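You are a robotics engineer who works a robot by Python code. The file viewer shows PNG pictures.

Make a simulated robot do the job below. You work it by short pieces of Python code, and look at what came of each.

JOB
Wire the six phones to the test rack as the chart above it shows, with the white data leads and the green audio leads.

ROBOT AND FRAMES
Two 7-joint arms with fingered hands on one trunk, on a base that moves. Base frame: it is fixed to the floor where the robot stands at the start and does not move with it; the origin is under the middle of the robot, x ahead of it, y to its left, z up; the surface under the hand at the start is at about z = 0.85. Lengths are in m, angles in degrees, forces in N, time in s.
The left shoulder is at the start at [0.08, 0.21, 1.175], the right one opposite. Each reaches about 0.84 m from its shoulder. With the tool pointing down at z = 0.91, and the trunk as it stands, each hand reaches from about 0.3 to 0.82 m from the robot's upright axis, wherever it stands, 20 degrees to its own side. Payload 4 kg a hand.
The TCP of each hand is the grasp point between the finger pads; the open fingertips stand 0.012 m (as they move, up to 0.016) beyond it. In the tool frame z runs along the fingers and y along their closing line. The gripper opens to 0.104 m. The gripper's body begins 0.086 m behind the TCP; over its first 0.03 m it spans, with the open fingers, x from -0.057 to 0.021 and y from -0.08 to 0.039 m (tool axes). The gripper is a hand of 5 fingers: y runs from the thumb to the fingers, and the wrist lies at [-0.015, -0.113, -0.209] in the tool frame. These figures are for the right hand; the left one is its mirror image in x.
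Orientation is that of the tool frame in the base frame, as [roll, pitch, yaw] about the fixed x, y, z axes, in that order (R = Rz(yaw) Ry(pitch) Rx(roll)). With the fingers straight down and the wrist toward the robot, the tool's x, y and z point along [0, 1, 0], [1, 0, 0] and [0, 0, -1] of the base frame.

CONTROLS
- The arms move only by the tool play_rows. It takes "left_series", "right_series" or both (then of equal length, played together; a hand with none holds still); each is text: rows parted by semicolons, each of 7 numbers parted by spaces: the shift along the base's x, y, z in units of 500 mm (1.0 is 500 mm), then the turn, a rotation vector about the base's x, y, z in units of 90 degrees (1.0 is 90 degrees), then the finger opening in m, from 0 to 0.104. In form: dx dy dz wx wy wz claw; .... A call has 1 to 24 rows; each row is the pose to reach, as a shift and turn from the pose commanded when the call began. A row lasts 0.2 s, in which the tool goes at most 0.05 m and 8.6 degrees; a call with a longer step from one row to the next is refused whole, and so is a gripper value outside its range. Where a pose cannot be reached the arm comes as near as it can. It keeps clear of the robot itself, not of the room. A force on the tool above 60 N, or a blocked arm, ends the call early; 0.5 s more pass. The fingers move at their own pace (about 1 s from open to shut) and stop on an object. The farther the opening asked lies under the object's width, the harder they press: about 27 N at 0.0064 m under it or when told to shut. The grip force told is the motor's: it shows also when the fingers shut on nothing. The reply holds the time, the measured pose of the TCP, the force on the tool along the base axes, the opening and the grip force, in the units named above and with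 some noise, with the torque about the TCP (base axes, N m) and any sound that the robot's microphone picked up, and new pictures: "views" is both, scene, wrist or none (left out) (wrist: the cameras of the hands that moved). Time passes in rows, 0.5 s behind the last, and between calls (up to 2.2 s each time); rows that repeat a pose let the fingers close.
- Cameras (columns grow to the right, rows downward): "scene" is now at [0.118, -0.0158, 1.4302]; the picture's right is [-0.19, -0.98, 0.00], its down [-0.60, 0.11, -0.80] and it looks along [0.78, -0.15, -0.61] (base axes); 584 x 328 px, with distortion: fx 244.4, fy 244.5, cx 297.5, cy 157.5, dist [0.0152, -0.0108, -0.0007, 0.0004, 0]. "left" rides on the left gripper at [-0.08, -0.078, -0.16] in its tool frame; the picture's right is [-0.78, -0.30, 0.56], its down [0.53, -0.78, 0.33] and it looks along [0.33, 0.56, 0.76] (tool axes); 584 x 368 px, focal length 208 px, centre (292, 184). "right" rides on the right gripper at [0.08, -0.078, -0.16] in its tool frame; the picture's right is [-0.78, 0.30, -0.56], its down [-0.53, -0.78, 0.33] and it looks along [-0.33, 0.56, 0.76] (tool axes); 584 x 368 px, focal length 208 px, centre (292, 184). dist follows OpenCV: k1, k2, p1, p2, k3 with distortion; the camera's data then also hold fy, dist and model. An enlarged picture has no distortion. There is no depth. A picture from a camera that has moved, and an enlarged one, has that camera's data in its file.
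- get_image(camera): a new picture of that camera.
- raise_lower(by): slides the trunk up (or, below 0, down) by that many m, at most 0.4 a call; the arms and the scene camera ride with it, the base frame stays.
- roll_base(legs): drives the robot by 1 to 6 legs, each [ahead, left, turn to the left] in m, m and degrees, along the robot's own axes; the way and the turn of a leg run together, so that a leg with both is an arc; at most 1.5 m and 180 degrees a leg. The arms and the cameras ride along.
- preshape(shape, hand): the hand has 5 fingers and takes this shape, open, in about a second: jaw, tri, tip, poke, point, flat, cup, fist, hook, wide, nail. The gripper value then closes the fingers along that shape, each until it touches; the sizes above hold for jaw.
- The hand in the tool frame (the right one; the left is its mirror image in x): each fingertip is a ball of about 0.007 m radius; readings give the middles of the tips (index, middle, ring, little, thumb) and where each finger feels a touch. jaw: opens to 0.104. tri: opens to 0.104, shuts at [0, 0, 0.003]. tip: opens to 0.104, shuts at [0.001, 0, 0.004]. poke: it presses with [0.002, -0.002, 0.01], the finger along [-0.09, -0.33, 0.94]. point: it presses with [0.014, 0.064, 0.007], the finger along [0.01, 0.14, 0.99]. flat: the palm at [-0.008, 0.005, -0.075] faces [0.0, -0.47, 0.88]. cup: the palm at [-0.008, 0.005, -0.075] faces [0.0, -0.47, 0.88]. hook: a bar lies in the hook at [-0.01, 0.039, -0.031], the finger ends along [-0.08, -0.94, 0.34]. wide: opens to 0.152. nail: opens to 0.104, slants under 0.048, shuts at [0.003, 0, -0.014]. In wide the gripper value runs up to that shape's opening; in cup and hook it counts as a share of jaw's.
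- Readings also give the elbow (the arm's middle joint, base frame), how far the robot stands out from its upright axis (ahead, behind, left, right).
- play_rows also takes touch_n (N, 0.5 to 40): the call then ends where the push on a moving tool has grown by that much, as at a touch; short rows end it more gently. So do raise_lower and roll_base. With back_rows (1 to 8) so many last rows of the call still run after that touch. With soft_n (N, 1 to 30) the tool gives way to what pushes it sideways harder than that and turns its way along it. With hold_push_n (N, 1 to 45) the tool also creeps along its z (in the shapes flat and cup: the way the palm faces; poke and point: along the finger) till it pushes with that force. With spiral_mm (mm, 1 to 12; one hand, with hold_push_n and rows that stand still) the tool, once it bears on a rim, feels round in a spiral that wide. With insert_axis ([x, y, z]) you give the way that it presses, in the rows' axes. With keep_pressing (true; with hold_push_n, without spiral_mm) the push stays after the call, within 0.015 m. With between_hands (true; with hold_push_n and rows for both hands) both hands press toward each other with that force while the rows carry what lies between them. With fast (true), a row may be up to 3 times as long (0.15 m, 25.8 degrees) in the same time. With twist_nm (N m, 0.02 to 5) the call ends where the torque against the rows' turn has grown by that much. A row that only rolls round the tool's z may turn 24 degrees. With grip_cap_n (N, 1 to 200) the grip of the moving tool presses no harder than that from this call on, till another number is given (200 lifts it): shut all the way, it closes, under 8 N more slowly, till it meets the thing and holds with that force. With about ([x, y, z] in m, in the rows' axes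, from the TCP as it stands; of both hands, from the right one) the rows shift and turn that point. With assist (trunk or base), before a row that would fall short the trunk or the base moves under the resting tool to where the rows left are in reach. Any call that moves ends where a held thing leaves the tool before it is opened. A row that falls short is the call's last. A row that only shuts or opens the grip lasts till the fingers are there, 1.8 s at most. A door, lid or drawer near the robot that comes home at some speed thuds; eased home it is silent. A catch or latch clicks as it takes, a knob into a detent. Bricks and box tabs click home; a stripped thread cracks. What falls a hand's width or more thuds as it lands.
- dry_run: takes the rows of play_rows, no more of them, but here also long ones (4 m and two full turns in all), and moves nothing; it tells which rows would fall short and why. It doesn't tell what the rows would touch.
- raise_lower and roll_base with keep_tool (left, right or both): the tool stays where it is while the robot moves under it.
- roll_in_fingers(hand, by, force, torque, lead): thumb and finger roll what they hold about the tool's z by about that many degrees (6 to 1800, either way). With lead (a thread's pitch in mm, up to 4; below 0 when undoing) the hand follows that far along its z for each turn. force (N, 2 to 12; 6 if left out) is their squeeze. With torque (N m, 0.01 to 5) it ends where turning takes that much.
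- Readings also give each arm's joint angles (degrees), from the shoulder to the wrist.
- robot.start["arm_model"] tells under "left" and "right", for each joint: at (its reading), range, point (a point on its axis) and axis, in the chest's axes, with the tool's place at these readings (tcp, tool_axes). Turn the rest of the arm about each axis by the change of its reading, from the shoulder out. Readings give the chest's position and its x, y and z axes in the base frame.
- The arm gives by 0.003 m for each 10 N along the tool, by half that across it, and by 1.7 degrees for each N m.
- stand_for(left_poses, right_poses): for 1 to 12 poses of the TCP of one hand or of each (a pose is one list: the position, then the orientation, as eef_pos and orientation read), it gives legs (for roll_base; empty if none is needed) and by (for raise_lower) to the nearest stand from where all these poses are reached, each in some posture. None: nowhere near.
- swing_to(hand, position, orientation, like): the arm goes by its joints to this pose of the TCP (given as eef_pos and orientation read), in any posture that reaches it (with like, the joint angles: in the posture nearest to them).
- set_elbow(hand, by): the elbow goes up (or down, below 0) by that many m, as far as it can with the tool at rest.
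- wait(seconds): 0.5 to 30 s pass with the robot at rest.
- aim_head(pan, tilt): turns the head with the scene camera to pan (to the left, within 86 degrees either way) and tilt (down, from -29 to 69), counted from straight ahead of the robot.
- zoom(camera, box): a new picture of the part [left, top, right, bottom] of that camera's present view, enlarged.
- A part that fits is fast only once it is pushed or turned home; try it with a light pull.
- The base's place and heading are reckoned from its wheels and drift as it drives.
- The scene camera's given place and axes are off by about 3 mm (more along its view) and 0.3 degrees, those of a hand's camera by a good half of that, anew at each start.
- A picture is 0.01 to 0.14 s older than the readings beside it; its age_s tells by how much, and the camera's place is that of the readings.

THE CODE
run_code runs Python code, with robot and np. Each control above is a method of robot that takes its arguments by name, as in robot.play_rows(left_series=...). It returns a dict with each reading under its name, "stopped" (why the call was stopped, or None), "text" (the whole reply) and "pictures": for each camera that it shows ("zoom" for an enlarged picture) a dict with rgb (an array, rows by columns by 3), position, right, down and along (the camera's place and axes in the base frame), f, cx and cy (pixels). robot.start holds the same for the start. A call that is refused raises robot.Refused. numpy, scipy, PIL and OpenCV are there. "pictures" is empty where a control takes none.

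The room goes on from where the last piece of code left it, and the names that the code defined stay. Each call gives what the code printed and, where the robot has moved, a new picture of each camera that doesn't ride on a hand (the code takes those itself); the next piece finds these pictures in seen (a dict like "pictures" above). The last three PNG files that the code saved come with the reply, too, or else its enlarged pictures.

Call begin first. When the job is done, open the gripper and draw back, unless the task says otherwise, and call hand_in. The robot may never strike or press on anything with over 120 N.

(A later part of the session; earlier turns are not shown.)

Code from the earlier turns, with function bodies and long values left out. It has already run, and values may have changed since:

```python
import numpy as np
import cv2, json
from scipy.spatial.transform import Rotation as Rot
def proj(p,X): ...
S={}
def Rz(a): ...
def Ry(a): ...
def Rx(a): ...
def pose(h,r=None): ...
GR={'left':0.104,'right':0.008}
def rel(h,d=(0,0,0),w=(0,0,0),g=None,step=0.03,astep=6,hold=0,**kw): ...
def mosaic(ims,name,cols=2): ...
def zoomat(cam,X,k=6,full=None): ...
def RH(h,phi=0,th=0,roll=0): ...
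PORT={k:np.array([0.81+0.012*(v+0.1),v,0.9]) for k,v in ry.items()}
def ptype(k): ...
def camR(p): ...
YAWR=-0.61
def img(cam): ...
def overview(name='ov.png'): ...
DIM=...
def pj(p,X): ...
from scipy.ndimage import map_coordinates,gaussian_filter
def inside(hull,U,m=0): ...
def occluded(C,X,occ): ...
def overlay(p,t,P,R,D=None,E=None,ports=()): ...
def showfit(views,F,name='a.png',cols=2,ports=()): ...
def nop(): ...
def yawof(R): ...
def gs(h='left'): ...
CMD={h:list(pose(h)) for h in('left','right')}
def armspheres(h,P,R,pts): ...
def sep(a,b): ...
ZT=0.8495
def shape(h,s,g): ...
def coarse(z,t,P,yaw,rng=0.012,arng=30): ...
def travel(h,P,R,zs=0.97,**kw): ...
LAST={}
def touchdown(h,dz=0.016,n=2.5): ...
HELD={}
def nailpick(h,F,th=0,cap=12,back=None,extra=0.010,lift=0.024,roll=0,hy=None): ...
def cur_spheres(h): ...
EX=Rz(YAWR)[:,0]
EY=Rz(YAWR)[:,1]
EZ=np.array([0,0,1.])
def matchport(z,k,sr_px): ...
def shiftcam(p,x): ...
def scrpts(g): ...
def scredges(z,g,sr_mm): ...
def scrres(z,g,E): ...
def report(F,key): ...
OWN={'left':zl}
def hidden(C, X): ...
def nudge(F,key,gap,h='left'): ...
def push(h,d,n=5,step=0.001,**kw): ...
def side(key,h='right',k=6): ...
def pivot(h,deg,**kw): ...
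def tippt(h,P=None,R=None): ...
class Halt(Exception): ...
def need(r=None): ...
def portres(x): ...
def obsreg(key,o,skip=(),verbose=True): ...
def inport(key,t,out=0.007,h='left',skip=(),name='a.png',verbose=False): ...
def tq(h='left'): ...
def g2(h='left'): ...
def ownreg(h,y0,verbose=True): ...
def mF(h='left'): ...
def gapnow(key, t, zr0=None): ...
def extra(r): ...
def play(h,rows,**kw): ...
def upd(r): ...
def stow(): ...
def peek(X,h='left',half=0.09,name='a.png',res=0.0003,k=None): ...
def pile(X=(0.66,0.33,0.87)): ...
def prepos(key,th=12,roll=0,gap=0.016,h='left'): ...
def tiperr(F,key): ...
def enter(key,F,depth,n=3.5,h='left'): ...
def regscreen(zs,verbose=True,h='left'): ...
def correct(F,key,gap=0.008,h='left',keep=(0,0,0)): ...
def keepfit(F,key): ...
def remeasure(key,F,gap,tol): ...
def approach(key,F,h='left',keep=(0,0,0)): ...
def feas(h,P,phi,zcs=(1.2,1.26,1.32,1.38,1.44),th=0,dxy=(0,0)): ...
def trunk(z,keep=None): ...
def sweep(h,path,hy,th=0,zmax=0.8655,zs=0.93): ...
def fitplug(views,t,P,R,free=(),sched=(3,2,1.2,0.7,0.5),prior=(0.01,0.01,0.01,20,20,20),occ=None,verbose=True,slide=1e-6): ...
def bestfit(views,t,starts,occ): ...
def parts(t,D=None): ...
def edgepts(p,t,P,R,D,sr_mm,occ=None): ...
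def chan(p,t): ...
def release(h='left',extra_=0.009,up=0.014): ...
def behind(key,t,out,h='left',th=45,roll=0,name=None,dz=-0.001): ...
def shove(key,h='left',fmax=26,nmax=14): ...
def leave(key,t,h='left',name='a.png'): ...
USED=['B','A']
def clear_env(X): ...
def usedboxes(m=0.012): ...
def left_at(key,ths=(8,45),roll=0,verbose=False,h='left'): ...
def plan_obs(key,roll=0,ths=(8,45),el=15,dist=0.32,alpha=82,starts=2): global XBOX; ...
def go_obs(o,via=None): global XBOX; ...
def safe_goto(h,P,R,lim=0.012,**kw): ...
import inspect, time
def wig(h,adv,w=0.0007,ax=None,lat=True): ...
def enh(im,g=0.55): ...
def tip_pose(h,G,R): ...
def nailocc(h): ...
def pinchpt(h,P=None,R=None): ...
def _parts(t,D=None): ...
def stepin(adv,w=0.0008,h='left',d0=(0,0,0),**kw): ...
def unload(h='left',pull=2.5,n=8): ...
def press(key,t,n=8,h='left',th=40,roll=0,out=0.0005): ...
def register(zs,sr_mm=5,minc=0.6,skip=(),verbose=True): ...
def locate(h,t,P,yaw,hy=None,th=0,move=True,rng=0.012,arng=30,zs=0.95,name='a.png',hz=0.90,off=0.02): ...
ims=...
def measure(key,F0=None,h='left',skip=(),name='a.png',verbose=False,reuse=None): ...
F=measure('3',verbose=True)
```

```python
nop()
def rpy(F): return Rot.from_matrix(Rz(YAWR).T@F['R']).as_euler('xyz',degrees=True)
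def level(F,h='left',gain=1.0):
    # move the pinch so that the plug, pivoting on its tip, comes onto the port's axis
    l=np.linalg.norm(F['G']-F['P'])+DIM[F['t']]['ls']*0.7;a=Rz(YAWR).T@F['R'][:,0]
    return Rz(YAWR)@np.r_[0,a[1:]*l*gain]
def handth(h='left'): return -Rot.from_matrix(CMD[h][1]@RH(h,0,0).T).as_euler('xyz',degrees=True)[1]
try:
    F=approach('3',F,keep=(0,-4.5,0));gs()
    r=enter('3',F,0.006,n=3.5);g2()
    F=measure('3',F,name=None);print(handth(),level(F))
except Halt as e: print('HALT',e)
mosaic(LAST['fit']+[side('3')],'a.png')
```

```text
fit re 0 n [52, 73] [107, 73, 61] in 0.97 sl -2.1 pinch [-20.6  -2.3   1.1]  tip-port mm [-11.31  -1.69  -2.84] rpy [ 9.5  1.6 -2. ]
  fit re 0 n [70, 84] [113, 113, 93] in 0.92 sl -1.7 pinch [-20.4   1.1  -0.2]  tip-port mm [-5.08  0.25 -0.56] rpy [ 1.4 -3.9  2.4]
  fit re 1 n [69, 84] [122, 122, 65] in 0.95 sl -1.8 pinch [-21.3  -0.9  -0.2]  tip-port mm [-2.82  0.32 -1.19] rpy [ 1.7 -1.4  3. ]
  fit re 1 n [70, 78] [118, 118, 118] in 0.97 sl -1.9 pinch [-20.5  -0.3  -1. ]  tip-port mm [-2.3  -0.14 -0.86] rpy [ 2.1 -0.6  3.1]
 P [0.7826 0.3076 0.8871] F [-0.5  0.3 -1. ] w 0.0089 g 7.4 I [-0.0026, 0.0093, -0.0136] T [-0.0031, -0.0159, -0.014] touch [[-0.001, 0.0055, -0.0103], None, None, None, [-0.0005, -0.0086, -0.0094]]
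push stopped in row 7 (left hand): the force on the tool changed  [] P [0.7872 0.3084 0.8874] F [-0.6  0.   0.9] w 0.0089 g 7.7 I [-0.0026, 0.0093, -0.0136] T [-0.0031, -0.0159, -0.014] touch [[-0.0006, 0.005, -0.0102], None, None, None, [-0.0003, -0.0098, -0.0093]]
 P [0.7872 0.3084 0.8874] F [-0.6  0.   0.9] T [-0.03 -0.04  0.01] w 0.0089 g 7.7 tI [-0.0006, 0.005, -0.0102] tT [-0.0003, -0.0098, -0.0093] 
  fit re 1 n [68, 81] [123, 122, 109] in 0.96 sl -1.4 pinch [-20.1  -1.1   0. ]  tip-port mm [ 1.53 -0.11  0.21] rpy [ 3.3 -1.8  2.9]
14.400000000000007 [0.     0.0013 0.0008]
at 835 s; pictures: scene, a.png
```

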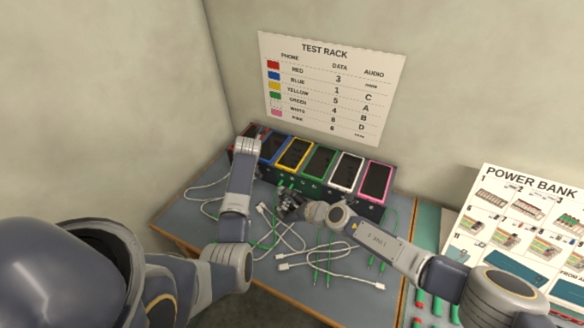

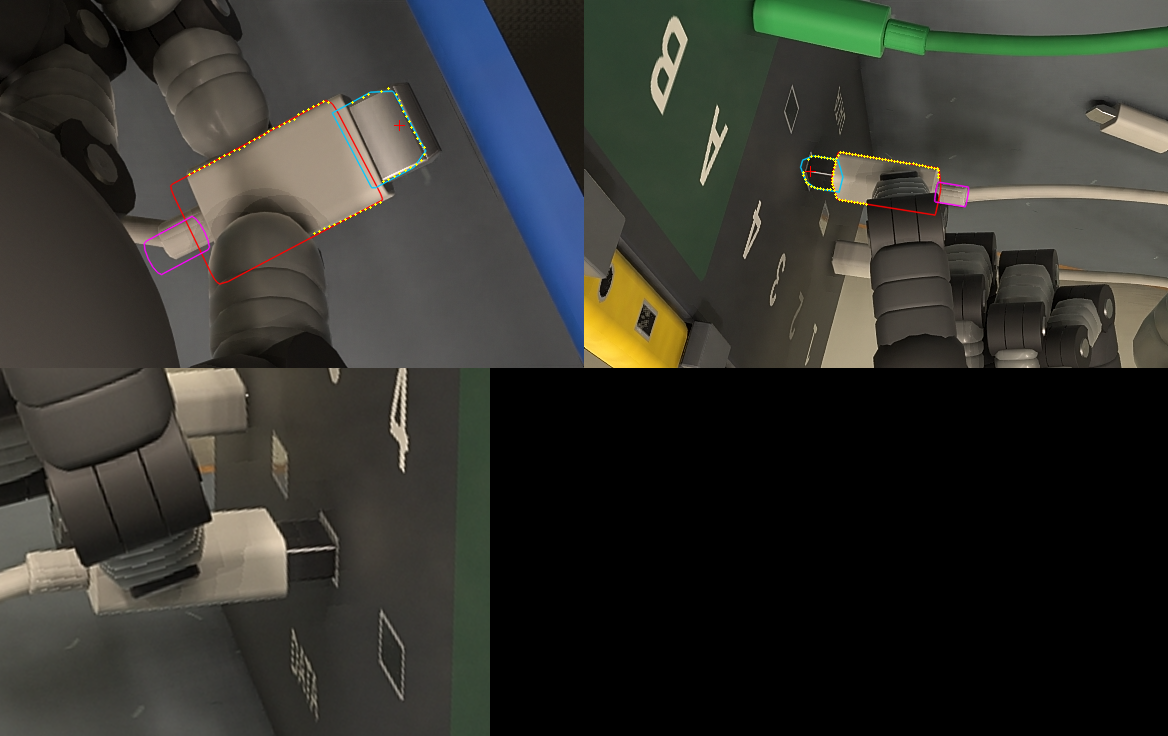

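```python
nop()
_edgeptsJ=edgepts
def edgepts(p,t,P,R,D,sr_mm,occ=None):
    E=_edgeptsJ(p,t,P,R,D,sr_mm,occ)
    if t=='J': return E
    a,b=proj(p,P),proj(p,P+R[:,0]*0.005);d=(b-a)/np.linalg.norm(b-a)
    if D['ls']<0.004: return [e for e in E if e[0]==0]
    if p['along'][2]<-0.5 or LAST.get('inside'): E=[e for e in E if e[0]==0 or e[4]@d<0.25]
    return E
def drive(key,F,h='left',caps=(16,24,27),nmax=7,adv=0.003,fmax=21,w=0.0008):
    LAST['inside']=True;ims=[];snap=False
    try:
        for i in range(nmax):
            f=-mF(h)@EX;d0=np.clip(level(F,h,0.5),-0.001,0.001)
            r=stepin(adv if f<12 else (adv*0.66 if f<fmax else 0),w=w,h=h,d0=d0,grip_cap_n=caps[min(i,len(caps)-1)]);snap|=bool(r.get('heard'))
            F=measure(key,F,h=h,name=None);ims=[side(key,'right' if h=='left' else 'left')]+ims
            if snap or r['stopped'] or np.abs(rpy(F)[1:]).max()>8 or np.linalg.norm(F['G']-F['P'])<0.009: break
    finally: LAST['inside']=False
    mosaic(LAST['fit']+ims[:2],'a.png');return F,snap
rel('left',EX*0.001)
F,snap=drive('3',F);gs()
```

```text
F [-1.6 -1.2 -0.3] g 16.0 T [-0.002, -0.0136, -0.0145]  
  fit re 1 n [60, 62] [93, 92, 92] in 0.94 sl 2.6 pinch [-16.9  -1.6  -2. ]  tip-port mm [ 2.06 -0.09 -0.  ] rpy [ 6.9 -1.5  1.4]
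  F [-5.7 -1.8  0. ] g 24.1 T [-0.0021, -0.0143, -0.0143]  
  fit re 1 n [63, 46] [86, 82, 80] in 0.97 sl -1.1 pinch [-22.7  -0.7   0.8]  tip-port mm [8.78 0.43 0.24] rpy [ 6.4 -0.9  1.8]
  F [-9.8 -3.   1. ] g 26.7 T [-0.0021, -0.0143, -0.0143]  
  fit re 1 n [64, 37] [79, 77, 76] in 0.98 sl -0.6 pinch [-21.9  -1.4  -1.3]  tip-port mm [8.79 0.24 0.52] rpy [ 5.9 -2.4  2. ]
  F [-14.   -3.7   0. ] g 27.1 T [-0.002, -0.015, -0.0139]  
  fit re 1 n [64, 40] [85, 83, 82] in 0.99 sl 0.4 pinch [-21.2  -1.   -0.5]  tip-port mm [8.73 0.51 0.34] rpy [ 5.3 -1.9  2.3]
  F [-10.   -5.3  -0.7] g 27.2 T [-0.0042, -0.0136, -0.0145]  
  fit re 1 n [59, 23] [70, 63, 54] in 0.98 sl -0.0 pinch [-19.9  -1.2  -0.4]  tip-port mm [14.25 -0.22  0.15] rpy [-0.2 -0.6  1.3]
   >> ['heard: snap']
  F [-9.  -4.9 -0.5] g 27.0 T [-0.0042, -0.0136, -0.0145] snap 
  fit re 1 n [55, 29] [71, 70, 70] in 0.94 sl 1.8 pinch [-19.8   0.7  -2.1]  tip-port mm [15.05  0.16  0.71] rpy [7.5 0.4 1.6]
 P [0.8006 0.31   0.8871] F [-9.  -4.9 -0.5] w 0.0061 g 27.0 I [-0.0028, 0.0089, -0.0135] T [-0.0042, -0.0136, -0.0145] touch [[-0.0042, 0.005, -0.0103], None, None, None, [-0.0075, -0.0101, -0.0079]]
at 845 s; pictures: scene, a.png
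```

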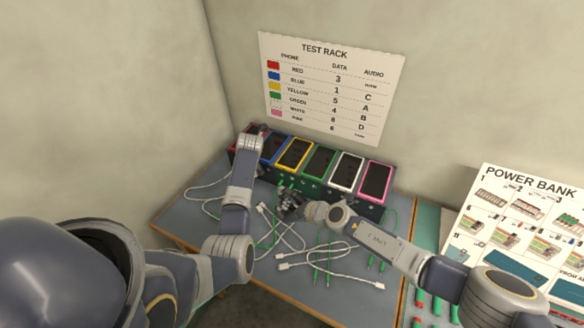

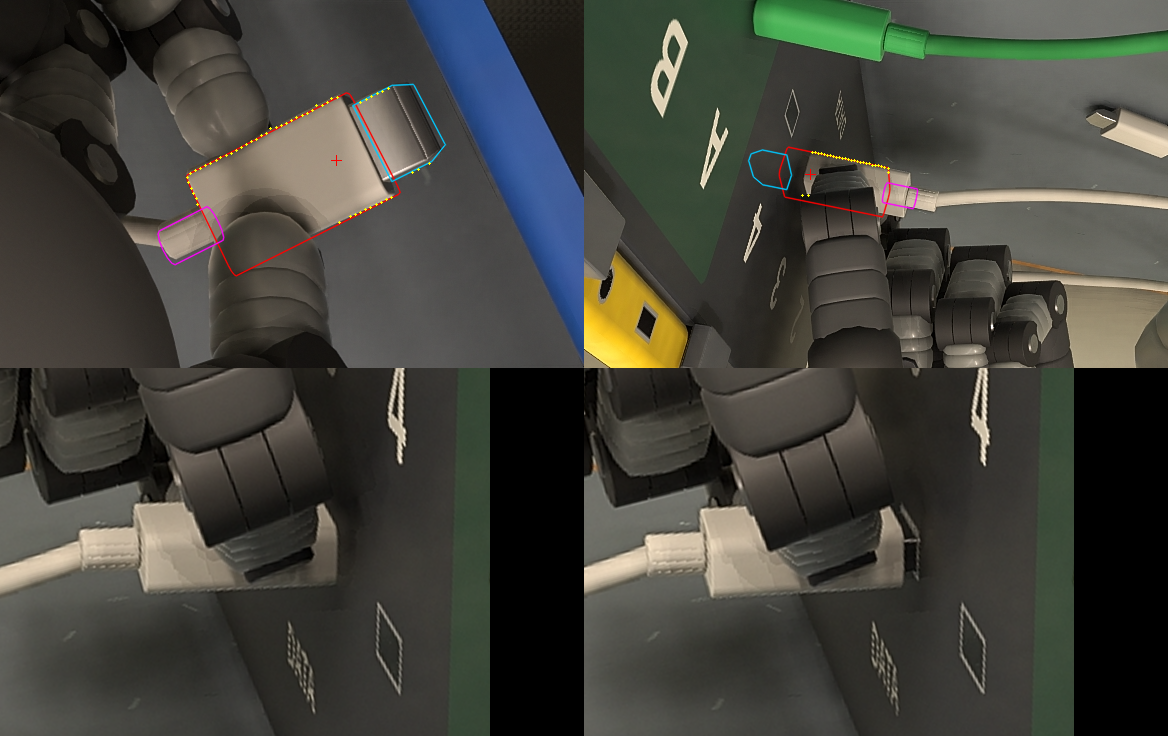

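```python
nop()
def letgo(key,h='left',check=True):
    t=HELD[h]['t'];F_=mF(h);f=-F_@EX
    rel(h,-EX*np.clip((f-3)*0.0005,0.0003,0.005)+np.clip(np.array([0,F_[1],F_[2]])*0.0004,-0.002,0.002),step=0.003)
    release(h);CMD[h]=list(pose(h))
    if key not in USED: USED.append(key)
    if check:
        rel(h,(-0.012,0,0),w=-EY*np.radians(14),hold=1)
        return inport(key,t,0.0005,h=h)
Fp=letgo('3')
```

```text
inport 3: face-port mm [0.23 0.26 0.24] rpy [-1.1 -1.2 -0.1] n [96, 83] [136, 135, 134] off [ 1.1 -2.9  1. ]
at 851 s; pictures: scene, a.png
```

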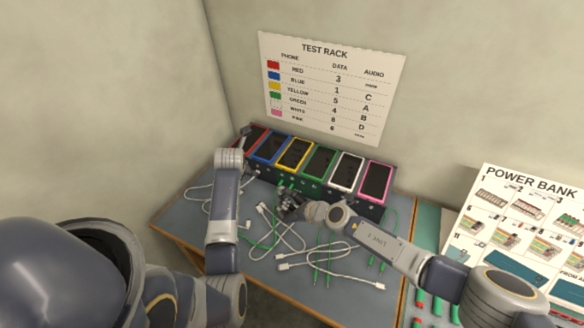

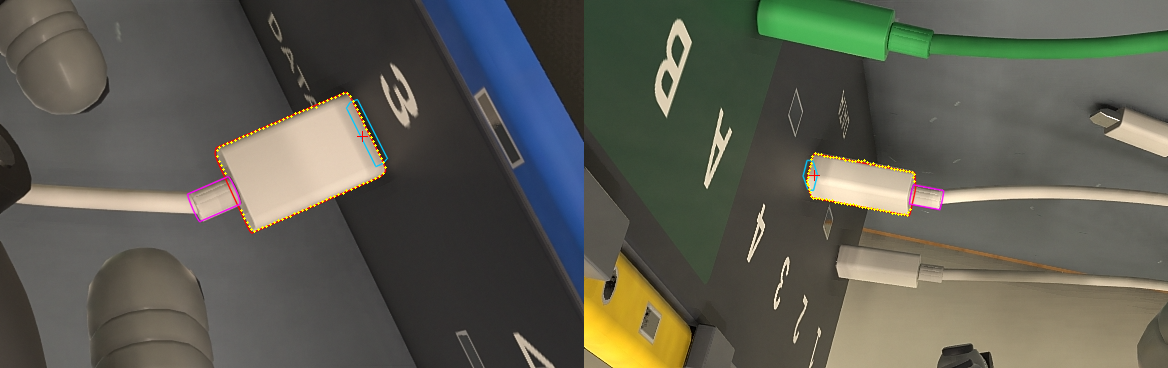

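```python
nop()
stow()
o=plan_obs('4',ths=(12,40));go_obs(o)
zs=overview()
```

```text
cost 0.7 a 80 e 12 D 0.35 uv [229. 259.] cl 0.035 sl 0.040 m 46 cam [ 0.741 -0.074  0.971] P [0.715 0.114 0.925] q [ -6.  51. -73.  48. -83.  44.  -7.]
at 857 s; pictures: scene, ov.png
```

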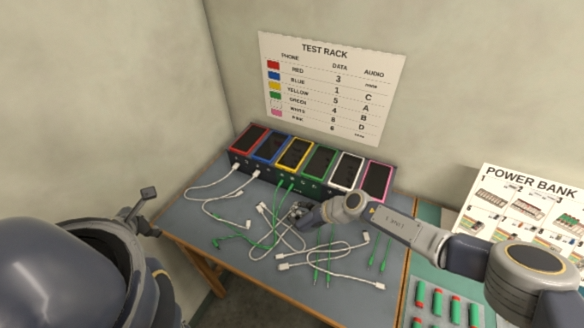

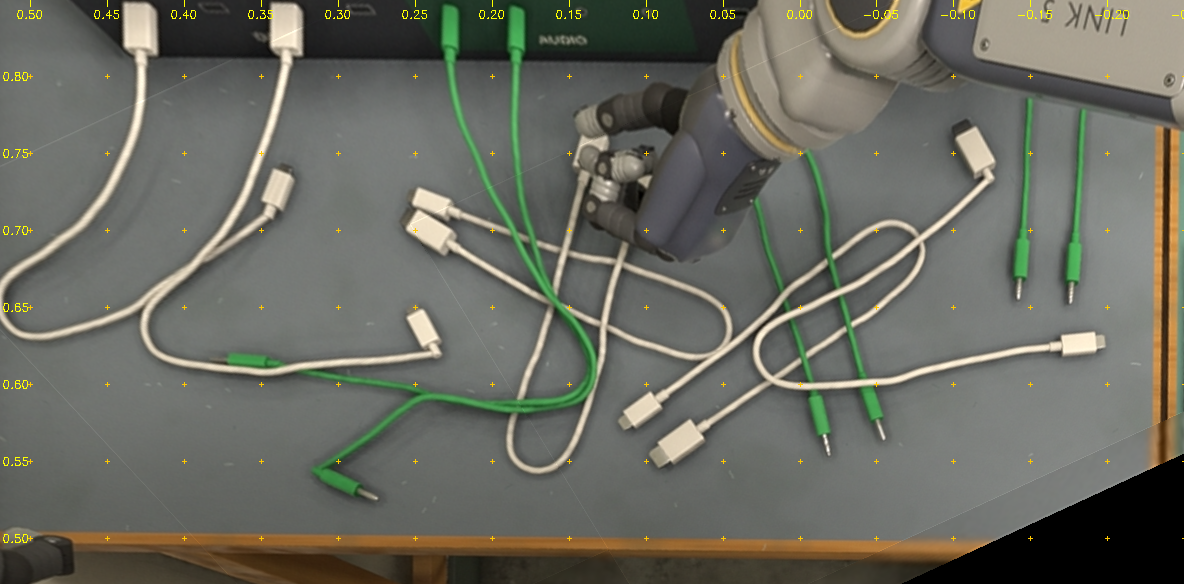

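```python
nop()
try:
    o=plan_obs('redC',ths=(5,30),el=12);go_obs(o)
    feas('left',[0.632,0.245,0.845],20)
    safe_goto('left',[0.60,0.33,0.99],RH('left',-10,10))
    shape('left','nail',0.0224)
    F=locate('left','C',[0.645,0.249],20,hz=0.905,off=0.012)
except Halt as e: print('HALT',e)
```

```text
cost 0.1 a 82 e 12 D 0.33 uv [201. 253.] cl 0.035 sl 0.066 m 21 cam [0.756 0.074 1.032] P [0.712 0.252 0.964] q [-33.  68. -96.  23. -50.  30. -33.]
left [0.632, 0.245, 0.845] 20 1.2: m4 c0.047 | 1.26: m6 c0.050 | 1.32: m13 c0.050 | 1.38: m22 c0.050 | 1.44: m32 c0.050
HALT check at 1.00: err 0.0000 env 0.132 other -0.021
at 861 s; pictures: scene
```

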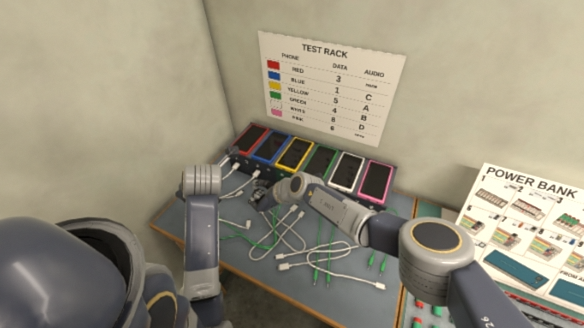

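```python
nop()
def rback(y=-0.08,z=1.02,x=0.68):
    P0,R0=CMD['right']
    if P0[2]<z-0.02: safe_goto('right',[P0[0]-0.01,P0[1],min(z,P0[2]+0.05)],R0)
    safe_goto('right',[x,y,z],R0)
try:
    rback(0.0)
    F=locate('left','C',[0.645,0.249],20,hz=0.905,off=0.012)
except Halt as e: print('HALT',e)
```

```text
loc [0.6441 0.2524 0.853 ] 27.7 [68, 41, 42, 41, 68] [ 0.2  0.3 27.7]
at 869 s; pictures: scene, a.png
```

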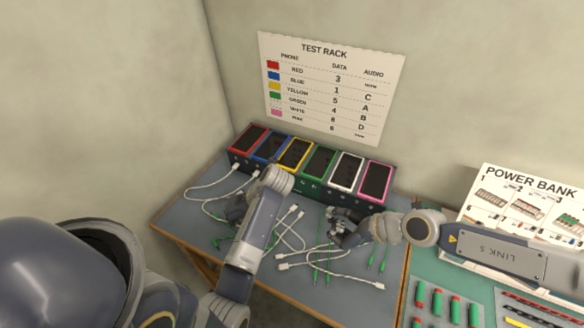

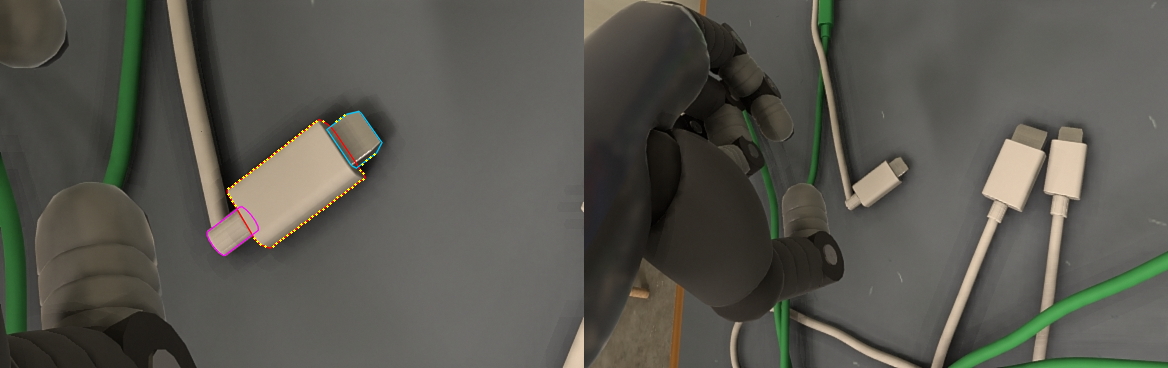

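```python
nop()
try:
    sweep('left',[(0.644,0.283),(0.641,0.262),(0.636,0.250)],-10)
    shape('left','nail',0.0224)
    F=locate('left','C',[0.642,0.229],-25,hz=0.905,off=0.012,arng=45)
except Halt as e: print('HALT',e)
```

```text
touch z 0.8621
 P [0.6342 0.2492 0.863 ] F [-0.5  0.5 -0.4] w 0.0 g 26.8 I [-0.0024, 0.0038, 0.0031] T [0.0042, -0.0013, 0.0007] touch [None, None, None, None, None]
loc [0.6468 0.2421 0.8529] 14.6 [80, 79, 40, 40, 45] [-3.8 -0.8 14.6]
at 889 s; pictures: scene, a.png
```

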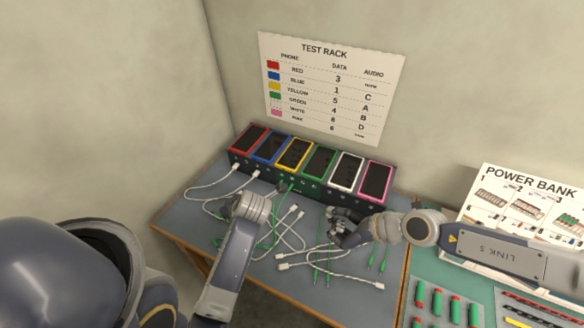

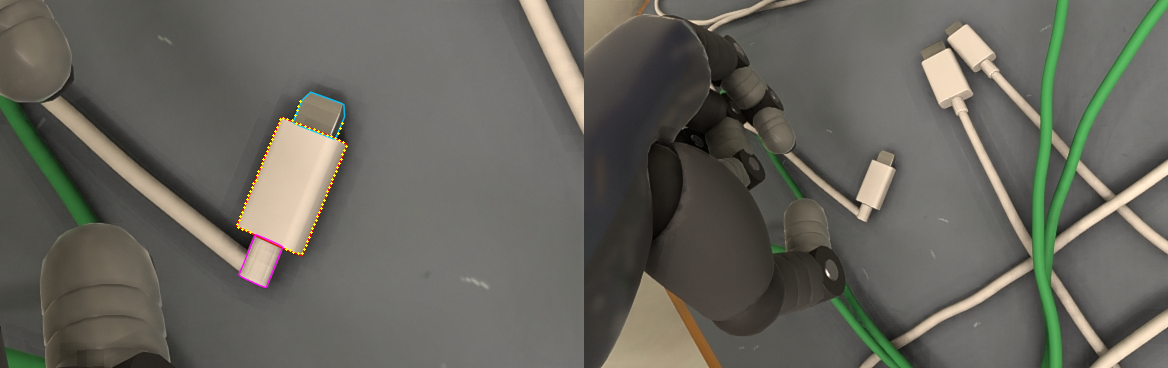

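```python
nop()
_sweep=sweep
def sweep(h,path,hy,**kw):
    rel(h,g=max(GR[h],0.008),grip_cap_n=4);return _sweep(h,path,hy,**kw)
try:
    ok=nailpick('left',F,cap=8,back=0.0175,hy=3)
    ims=list(LAST['pk'])
except Halt as e: print('HALT',e)
mosaic(ims,'a.png')
```

```text
P [0.6259 0.2372 0.8431] F [0.  0.2 1.1] w 0.0219 g 0.0 I [-0.0018, 0.0179, -0.0147] T [-0.0027, -0.0195, -0.0151] touch [[-0.0065, 0.0137, -0.0062], None, None, None, None]
 P [0.6262 0.2375 0.8433] F [0.1 0.9 2.6] w 0.0085 g 5.0 I [-0.0041, 0.0106, -0.0137] T [-0.0034, -0.0135, -0.0158] touch [[-0.0052, 0.0066, -0.0103], None, None, None, [-0.002, -0.0076, -0.0109]]
 P [0.6252 0.2374 0.8661] F [ 0.2 -0.3 -0.3] w 0.0077 g 5.4 I [-0.0041, 0.0106, -0.0137] T [-0.0033, -0.0127, -0.0152] touch [[-0.0026, 0.0054, -0.0106], None, None, None, [-0.0014, -0.008, -0.0099]]
 P [0.6253 0.2374 0.8659] F [ 0.  0. -0.] w 0.0071 g 8.4 I [-0.004, 0.0086, -0.0145] T [-0.0033, -0.0127, -0.0152] touch [[-0.002, 0.004, -0.012], None, None, None, [-0.002, -0.0081, -0.0107]]
at 898 s; pictures: scene, a.png
```

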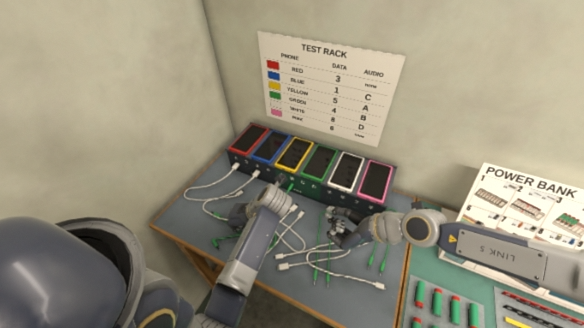

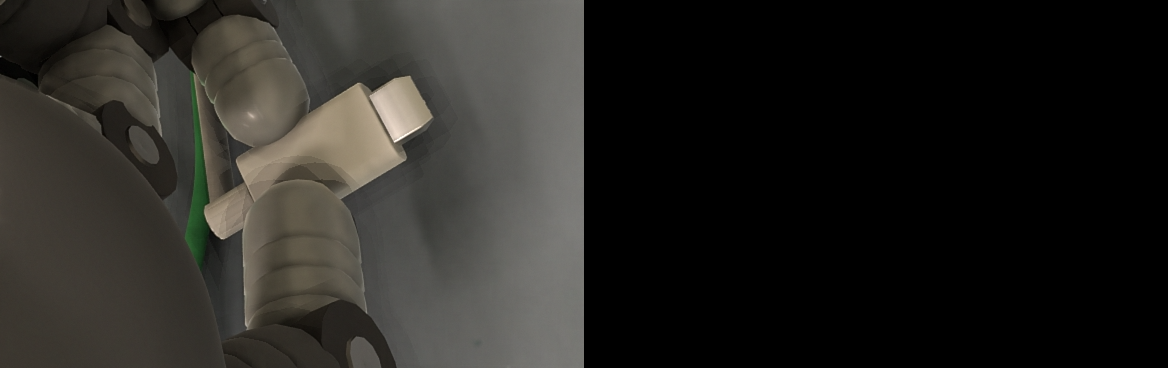

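```python
nop()
try:
    safe_goto('left',[0.60,0.25,0.93],RH('left',-10,3),step=0.02)
    safe_goto('left',[0.47,0.27,0.96],RH('left',-30,5),step=0.025);gs()
    safe_goto('left',[0.50,0.42,0.95],RH('left',-20,5),step=0.025)
    safe_goto('left',[0.70,0.41,0.95],RH('left',0,6),step=0.025);gs()
    go_obs(o)
    prepos('redC',7,0,gap=0.018);gs()
    F=measure('redC',verbose=True)
except Halt as e: print('HALT',e)
```

```text
P [0.4701 0.2694 0.9584] F [-0.5 -0.6 -1. ] w 0.0072 g 7.6 I [-0.004, 0.0086, -0.0145] T [-0.0033, -0.0127, -0.0152] touch [[-0.0016, 0.0041, -0.0114], None, None, None, [-0.0007, -0.0079, -0.0098]]
 P [0.7009 0.4092 0.9495] F [ 0.4 -1.3 -0.7] w 0.007 g 8.7 I [-0.004, 0.0086, -0.0145] T [-0.0033, -0.0127, -0.0152] touch [[-0.003, 0.0048, -0.0102], None, None, None, [0.0, -0.0077, -0.0095]]
[np.float64(5.255794040408787e-16), np.float64(39.54659204069796), np.float64(0.02281101115709262), np.float64(0.008460112443970234)]
HALT prepos
at 908 s; pictures: scene
```

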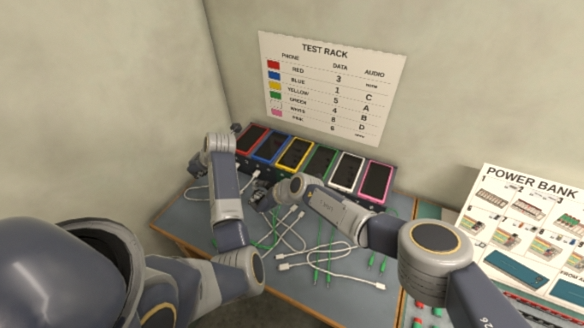

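```python
nop()
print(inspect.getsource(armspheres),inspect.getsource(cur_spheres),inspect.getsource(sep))
a=cur_spheres('left');b=cur_spheres('right')
D=np.linalg.norm(a[0][:,None]-b[0][None],axis=2)-a[1][:,None]-b[1][None];i,j=np.unravel_index(D.argmin(),D.shape);print(D.min(),i,j,a[0][i],b[0][j],a[1][i],b[1][j])
print(S['left_joint angles'],S['right_joint angles'])
```

```text
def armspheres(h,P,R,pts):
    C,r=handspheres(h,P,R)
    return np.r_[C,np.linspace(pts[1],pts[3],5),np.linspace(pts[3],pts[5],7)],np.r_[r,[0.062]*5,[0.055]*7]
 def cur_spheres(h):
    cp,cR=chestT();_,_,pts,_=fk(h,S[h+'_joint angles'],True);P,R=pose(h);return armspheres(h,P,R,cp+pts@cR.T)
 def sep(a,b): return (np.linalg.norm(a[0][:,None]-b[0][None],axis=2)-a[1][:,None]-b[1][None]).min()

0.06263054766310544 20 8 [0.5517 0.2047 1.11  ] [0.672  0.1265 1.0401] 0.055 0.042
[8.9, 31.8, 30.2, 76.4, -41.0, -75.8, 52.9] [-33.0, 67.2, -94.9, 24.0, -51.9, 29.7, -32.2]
at 908 s; pictures: none, as the robot has not moved
```

```python
nop()
try:
    rel('right',(-0.003,-0.04,0.003))
    prepos('redC',7,0,gap=0.018);gs()
    F=measure('redC',verbose=True)
except Halt as e: print('HALT',e)
```

```text
P [0.7712 0.3904 0.9502] F [0.5 0.2 0. ] w 0.007 g 7.6 I [-0.004, 0.0086, -0.0145] T [-0.0033, -0.0127, -0.0152] touch [[-0.0015, 0.0036, -0.0107], None, None, None, [-0.0013, -0.0078, -0.0101]]
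reg [ 2.7 -1.3  1.  -0.   1.1  0.6] 4:0.06 yellowC:0.08 yellowJ:0.04
regscreen [  0.1  -1.7   0.5 -11.6   0.8   1.2] [14, 37, 53] [100, 100, 98]
  fit re 0 n [34, 22] [49, 47, 46] in 0.96 sl 0.4 pinch [-16.4  -1.4  -1. ]  tip-port mm [-18.86  -2.54  -2.64] rpy [11.1  3.8  2.2]
at 911 s; pictures: scene, a.png
```

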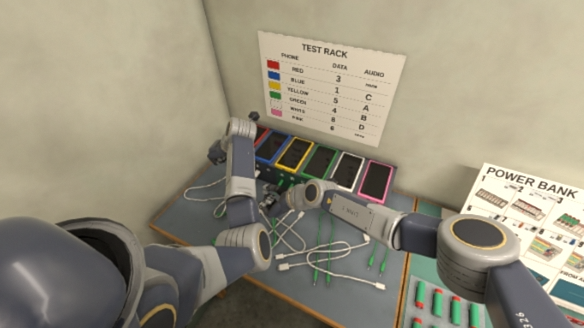

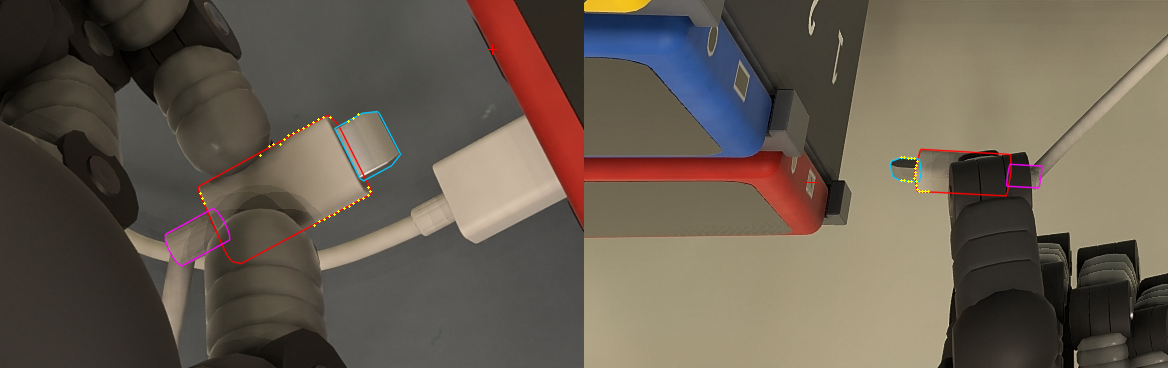

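```python
nop()
z=F['views'][1];c=proj(z,F['P']).astype(int);cr=z['rgb'][c[1]-50:c[1]+50,c[0]-50:c[0]+110].astype(np.float32)
g=cr.mean(2);yb=(cr[...,2]/(cr[...,1]+1))
def nrm(a): 
    lo,hi=np.percentile(a,[2,98]);return np.repeat((np.clip((a-lo)/(hi-lo),0,1)*255).astype(np.uint8)[...,None],3,2)
mosaic([cv2.resize(i,None,fx=4,fy=4,interpolation=cv2.INTER_CUBIC) for i in(cr.astype(np.uint8),nrm(gaussian_filter(yb,0.8)),nrm(gaussian_filter(cr[...,0]/(cr[...,1]+1),0.8)))],'a.png')
print(cr[10,60],cr[35,60],cr[55,58],cr[90,40])
```

```text
[154. 143. 116.] [118. 108.  92.] [164. 149. 127.] [167. 156. 127.]
at 911 s; pictures: a.png
```

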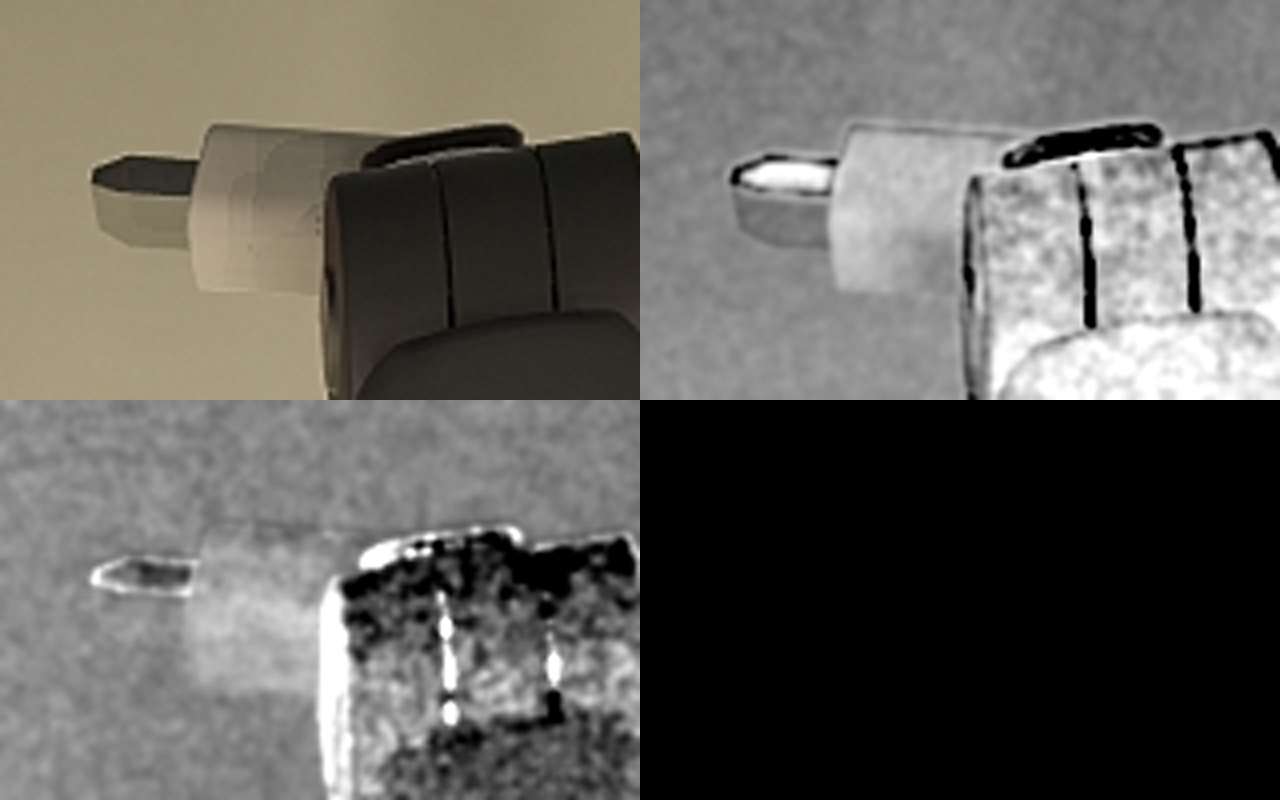

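```python
nop()
def _edgepts(p,t,P,R,D,sr_mm,occ=None):
    pa=parts(t,D);UV=[pj(p,P+v@R.T) for v in pa];HI=[cv2.convexHull(u.astype(np.float32),returnPoints=False).ravel() for u in UV]
    cl=R.T@(p['position']-P);dist=(P-p['position'])@p['along'];ppm=p['f']/dist/1000;out=[];H,W=p['rgb'].shape[:2]
    sr=max(3,int(sr_mm*ppm));ss=np.arange(-sr,sr+0.1,0.5);free=t!='J' and p['along'][2]>=-0.5 and P[2]>0.93
    if free and '_bg' not in p:
        a=gaussian_filter(p['rgb'].astype(np.float32),(0.9,0.9,0));p['_bg']=np.clip(a[...,2]/(a[...,1]+1),0.75,0.9)*420*np.clip(a[...,1]/110,0,1)
    for k in(0,1):
        hi=HI[k];cen=UV[k][hi].mean(0);cand=[]
        for a,b in zip(hi,np.roll(hi,-1)):
            e=UV[k][b]-UV[k][a];l=np.linalg.norm(e)
            if l<0.5*ppm: continue
            n=np.array([e[1],-e[0]])/l
            if n@(UV[k][a]-cen)<0:n=-n
            m=max(1,int(l/ppm/0.8))
            for s in(np.arange(m)+0.5)/m: cand.append((a,b,s,UV[k][a]+s*e,n))
        if not cand: continue
        U=np.array([c[3] for c in cand]);ok=(U[:,0]>3)&(U[:,0]<W-3)&(U[:,1]>3)&(U[:,1]<H-3)
        if k==0:
            ok&=~inside(UV[2][HI[2]],U,0.7*ppm)
            if cl[0]>0: ok&=~inside(UV[1][HI[1]],U,0.5*ppm)
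        else: ok&=~inside(UV[0][HI[0]],U,0.7*ppm)
        if occ is not None:
            X=P+np.array([pa[k][c[0]]*(1-c[2])+pa[k][c[1]]*c[2] for c in cand])@R.T
            ok&=~occluded(p['position'],X,occ)
        ch=chan(p,t)[k]
        for c,o in zip(cand,ok):
            if not o: continue
            pts=c[3]+ss[:,None]*c[4];v=map_coordinates(ch,[pts[:,1],pts[:,0]],order=1,mode='nearest');g=-np.gradient(v)*2
            if k==1: g=np.abs(g)
            elif free: g=np.hypot(np.minimum(np.abs(g),14+0.1*np.abs(g)),np.maximum(-np.gradient(map_coordinates(p['_bg'],[pts[:,1],pts[:,0]],order=1,mode='nearest'))*2,0))
            sc=g*np.exp(-0.5*(ss/(sr*1.0))**2);j=sc.argmax()
            if g[j]<(4 if k==0 else 2.5) or j in(0,len(ss)-1): continue
            out.append((k,c[0],c[1],c[2],c[4],pts[j],ppm,1.0 if k==0 else 0.6))
    return out
src=inspect.getsource(register).replace('<0.12: continue','<0.085: continue');exec(src)
F=measure('redC',verbose=True)
```

```text
reg [ 2.7 -1.3  0.9  0.   1.1  0.6] 4:0.06 yellowC:0.08 yellowJ:0.04
regscreen [  0.1  -1.7   0.5 -11.8   0.8   1.2] [14, 37, 53] [101, 98, 97]
  fit re 0 n [48, 28] [47, 47, 46] in 0.80 sl 1.4 pinch [-15.8  -0.3  -2.1]  tip-port mm [-19.44  -1.99  -2.44] rpy [6.9 5.6 6.7]
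at 911 s; pictures: a.png
```

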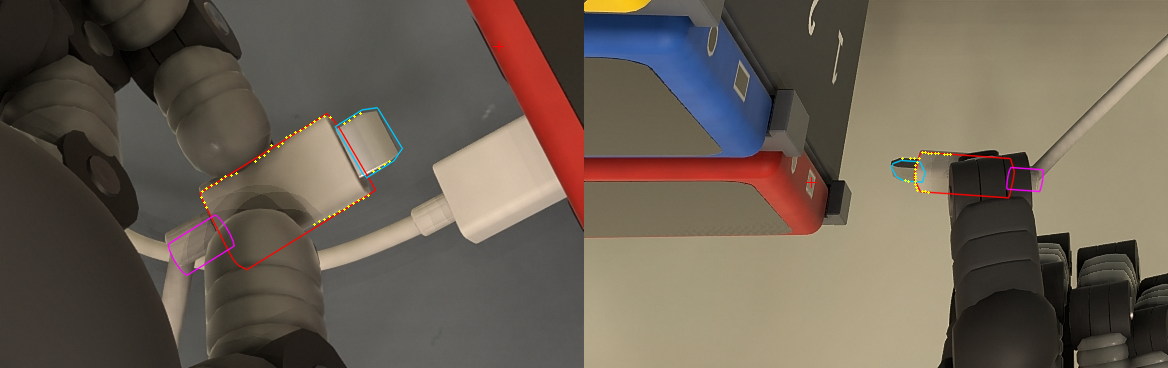

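```python
nop()
SRC={}
def patch(fn,a,b):
    s=SRC.get(fn) or inspect.getsource(globals()[fn]);assert a in s;s=s.replace(a,b);exec(s,globals());SRC[fn]=s
SRC['register']=src
patch('measure','for p in(3,13) for r in(0,14) for d in(-0.0015,0.0015) for l in(0,0.0025)','for p in(3,13) for r in((0,12,24) if t!="J" else (0,)) for d in(-0.0015,0.0015) for l in(0.0003,0.0025)')
t0=time.time();F=measure('redC',verbose=True);print(time.time()-t0)
```

```text
reg [ 2.7 -1.3  0.9  0.   1.1  0.6] 4:0.06 yellowC:0.07 yellowJ:0.04
regscreen [  0.1  -1.6   0.5 -12.3   0.9   0.8] [15, 35, 53] [99, 99, 98]
  fit re 0 n [36, 31] [54, 50, 47] in 0.85 sl 0.7 pinch [-16.1  -1.   -2. ]  tip-port mm [-19.06  -2.53  -2.5 ] rpy [7.  5.6 3.2]
15.118428230285645
at 911 s; pictures: a.png
```

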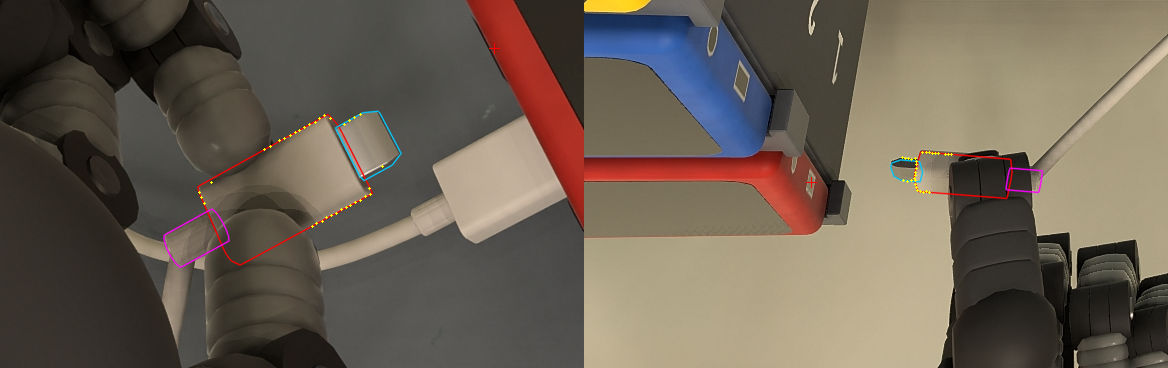

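```python
nop()
def bigfit(F,k=4,name='a.png'):
    ims=[]
    for p,E in zip(F['views'],F['E']):
        c=proj(p,F['P']-F['R'][:,0]*0.006);hw=int(0.024*p['f']/((F['P']-p['position'])@p['along']));kk=600/(2*hw);x0,y0=int(c[0]-hw),int(c[1]-hw*0.7)
        M=np.array([[kk,0,-x0*kk],[0,kk,-y0*kk]]);im=cv2.warpAffine(p['rgb'],M,(600,420),flags=cv2.INTER_CUBIC)
        for v,col in zip(parts(F['t'],F['D']),[(255,0,0),(0,200,255),(255,0,255)]):
            h=cv2.convexHull(((pj(p,F['P']+v@F['R'].T)-[x0,y0])*kk).astype(np.float32))[:,0];cv2.polylines(im,[np.round(h*16).astype(np.int32)],True,col,1,cv2.LINE_AA,4)
        for e in E: cv2.circle(im,tuple(np.round((e[5]-[x0,y0])*kk).astype(int).tolist()),2,(255,255,0),-1)
        ims.append(im)
    if name: mosaic(ims,name)
    return ims
bigfit(F);z=F['views'][1];d=z['position']-F['P'];print(d,np.linalg.norm(d),z['f'])
```

```text
[-0.0349 -0.3504  0.0709] 0.3592416625717403 1245.7
at 911 s; pictures: a.png
```

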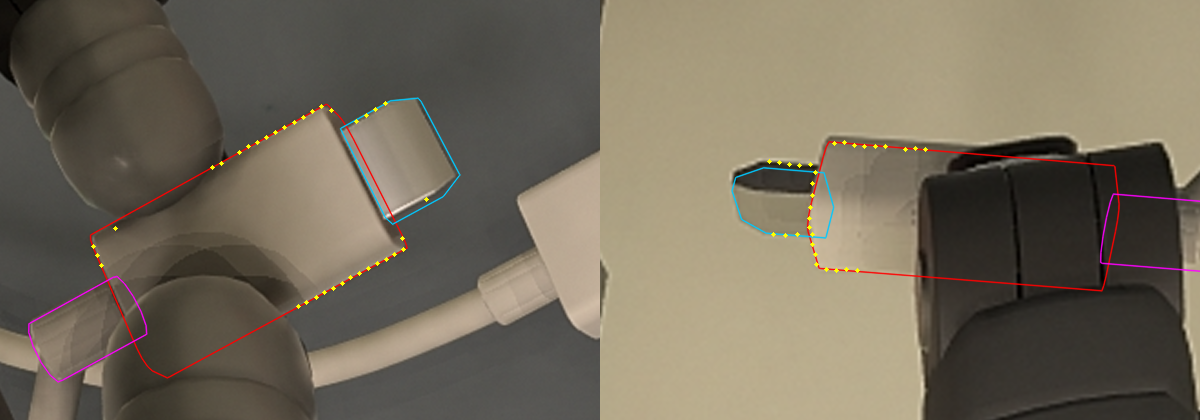

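```python
nop()
patch('_edgepts','np.minimum(np.abs(g),14+0.1*np.abs(g))','g')
print(z['along'],LAST.get('inside'))
F=measure('redC',F,name=None);bigfit(F);print([ (e[0],e[4].round(1)) for e in F['E'][1] if e[0]==1])
```

```text
[-0.2423  0.8288 -0.5045] False
reg [ 2.7 -1.3  0.9 -0.   1.1  0.6] 4:0.06 yellowC:0.08 yellowJ:0.04
  fit re 0 n [48, 27] [46, 45, 45] in 0.79 sl 1.3 pinch [-15.8  -0.2  -2.1]  tip-port mm [-19.43  -1.89  -2.52] rpy [7.2 5.9 7.1]
[(1, array([-0.1,  1. ])), (1, array([-0.1,  1. ])), (1, array([ 0.1, -1. ])), (1, array([ 0.1, -1. ])), (1, array([ 0.1, -1. ])), (1, array([ 0.1, -1. ]))]
at 911 s; pictures: a.png
```

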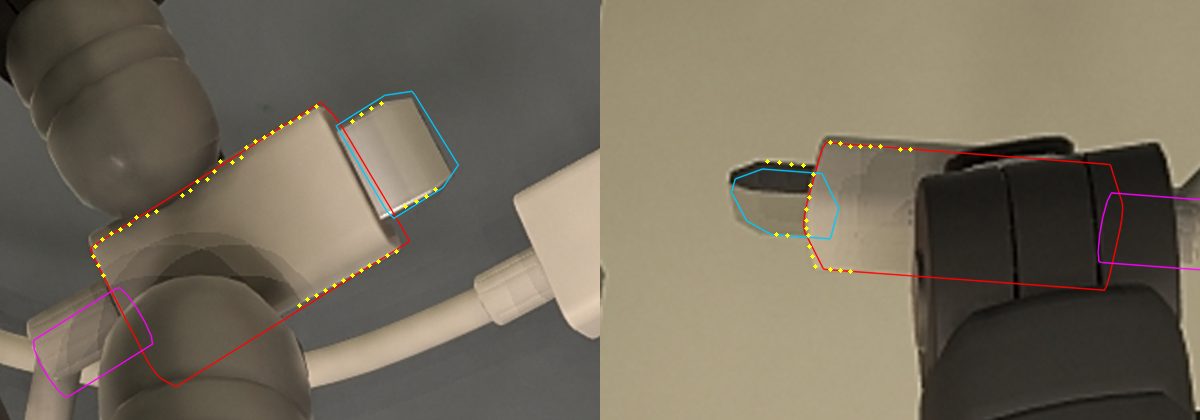

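```python
nop()
def downview(p):
    H,W=p['rgb'].shape[:2];d=p['right']*(W/2-p['cx'])/p['f']+p['down']*(H/2-p['cy'])/p['f']+p['along'];return d[2]/np.linalg.norm(d)<-0.55
patch('_edgepts',"p['along'][2]>=-0.5","not downview(p)");patch('edgepts',"p['along'][2]<-0.5","downview(p)");patch('chan',"p['along'][2]<-0.5","downview(p)")
F=measure('redC',name=None);bigfit(F)
```

```text
reg [ 2.7 -1.3  0.9  0.   1.1  0.6] 4:0.06 yellowC:0.08 yellowJ:0.04
  fit re 0 n [35, 44] [71, 71, 71] in 0.99 sl 0.5 pinch [-16.3  -1.3  -1.3]  tip-port mm [-18.91  -2.48  -2.65] rpy [10.6  4.6  2.8]
at 911 s; pictures: a.png
```

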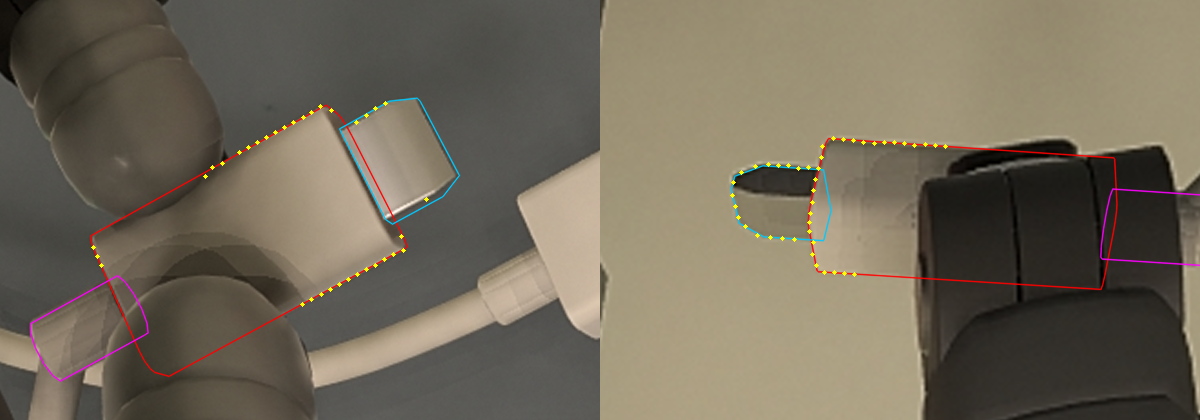

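```python
nop()
def keepfit(F,key):
    ims=bigfit(F,name=None)
    for im,p in zip(ims,F['views']):
        c=proj(p,F['P']-F['R'][:,0]*0.006);hw=int(0.024*p['f']/((F['P']-p['position'])@p['along']));kk=600/(2*hw);x0,y0=int(c[0]-hw),int(c[1]-hw*0.7)
        a,b={'A':(6.5,2.65),'C':(4.6,1.7),'J':(2.2,2.2)}[ptype(key)]
        Q=np.array([PORT[key]+EY*i*a/1000+EZ*j*b/1000 for i,j in((-1,-1),(-1,1),(1,1),(1,-1))])
        cv2.polylines(im,[np.round((pj(p,Q)-[x0,y0])*kk*16).astype(np.int32)],True,(0,255,0),1,cv2.LINE_AA,4)
    LAST['fit']=ims;LAST['F']=F
try:
    F=approach('redC',F);gs();print(handth())
except Halt as e: print('HALT',e)
mosaic(LAST['fit'],'a.png')
```

```text
fit re 0 n [42, 55] [75, 74, 65] in 0.88 sl 0.7 pinch [-16.7  -0.2  -1. ]  tip-port mm [-12.58   1.37  -0.7 ] rpy [1.4 1.1 3. ]
  fit re 0 n [37, 61] [75, 59, 59] in 0.93 sl 0.8 pinch [-17.9   0.2  -0.9]  tip-port mm [-5.23  0.09 -0.2 ] rpy [ 1.6  1.1 -1.1]
  fit re 1 n [38, 56] [74, 73, 71] in 0.95 sl 0.9 pinch [-17.3  -0.4  -2. ]  tip-port mm [-2.31 -0.66 -0.48] rpy [ 2.2  1.2 -0.9]
  fit re 1 n [24, 63] [74, 66, 55] in 0.93 sl 0.3 pinch [-16.8  -1.7  -0.4]  tip-port mm [-2.14 -0.51  0.02] rpy [ 1.9  0.8 -4.7]
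 P [0.7885 0.3933 0.9533] F [ 0.1  0.3 -0.6] w 0.0068 g 7.7 I [-0.004, 0.0086, -0.0145] T [-0.0033, -0.0127, -0.0152] touch [[-0.0016, 0.0041, -0.0105], None, None, None, [-0.0005, -0.0081, -0.0092]]
13.039308321256254
at 916 s; pictures: scene, a.png
```

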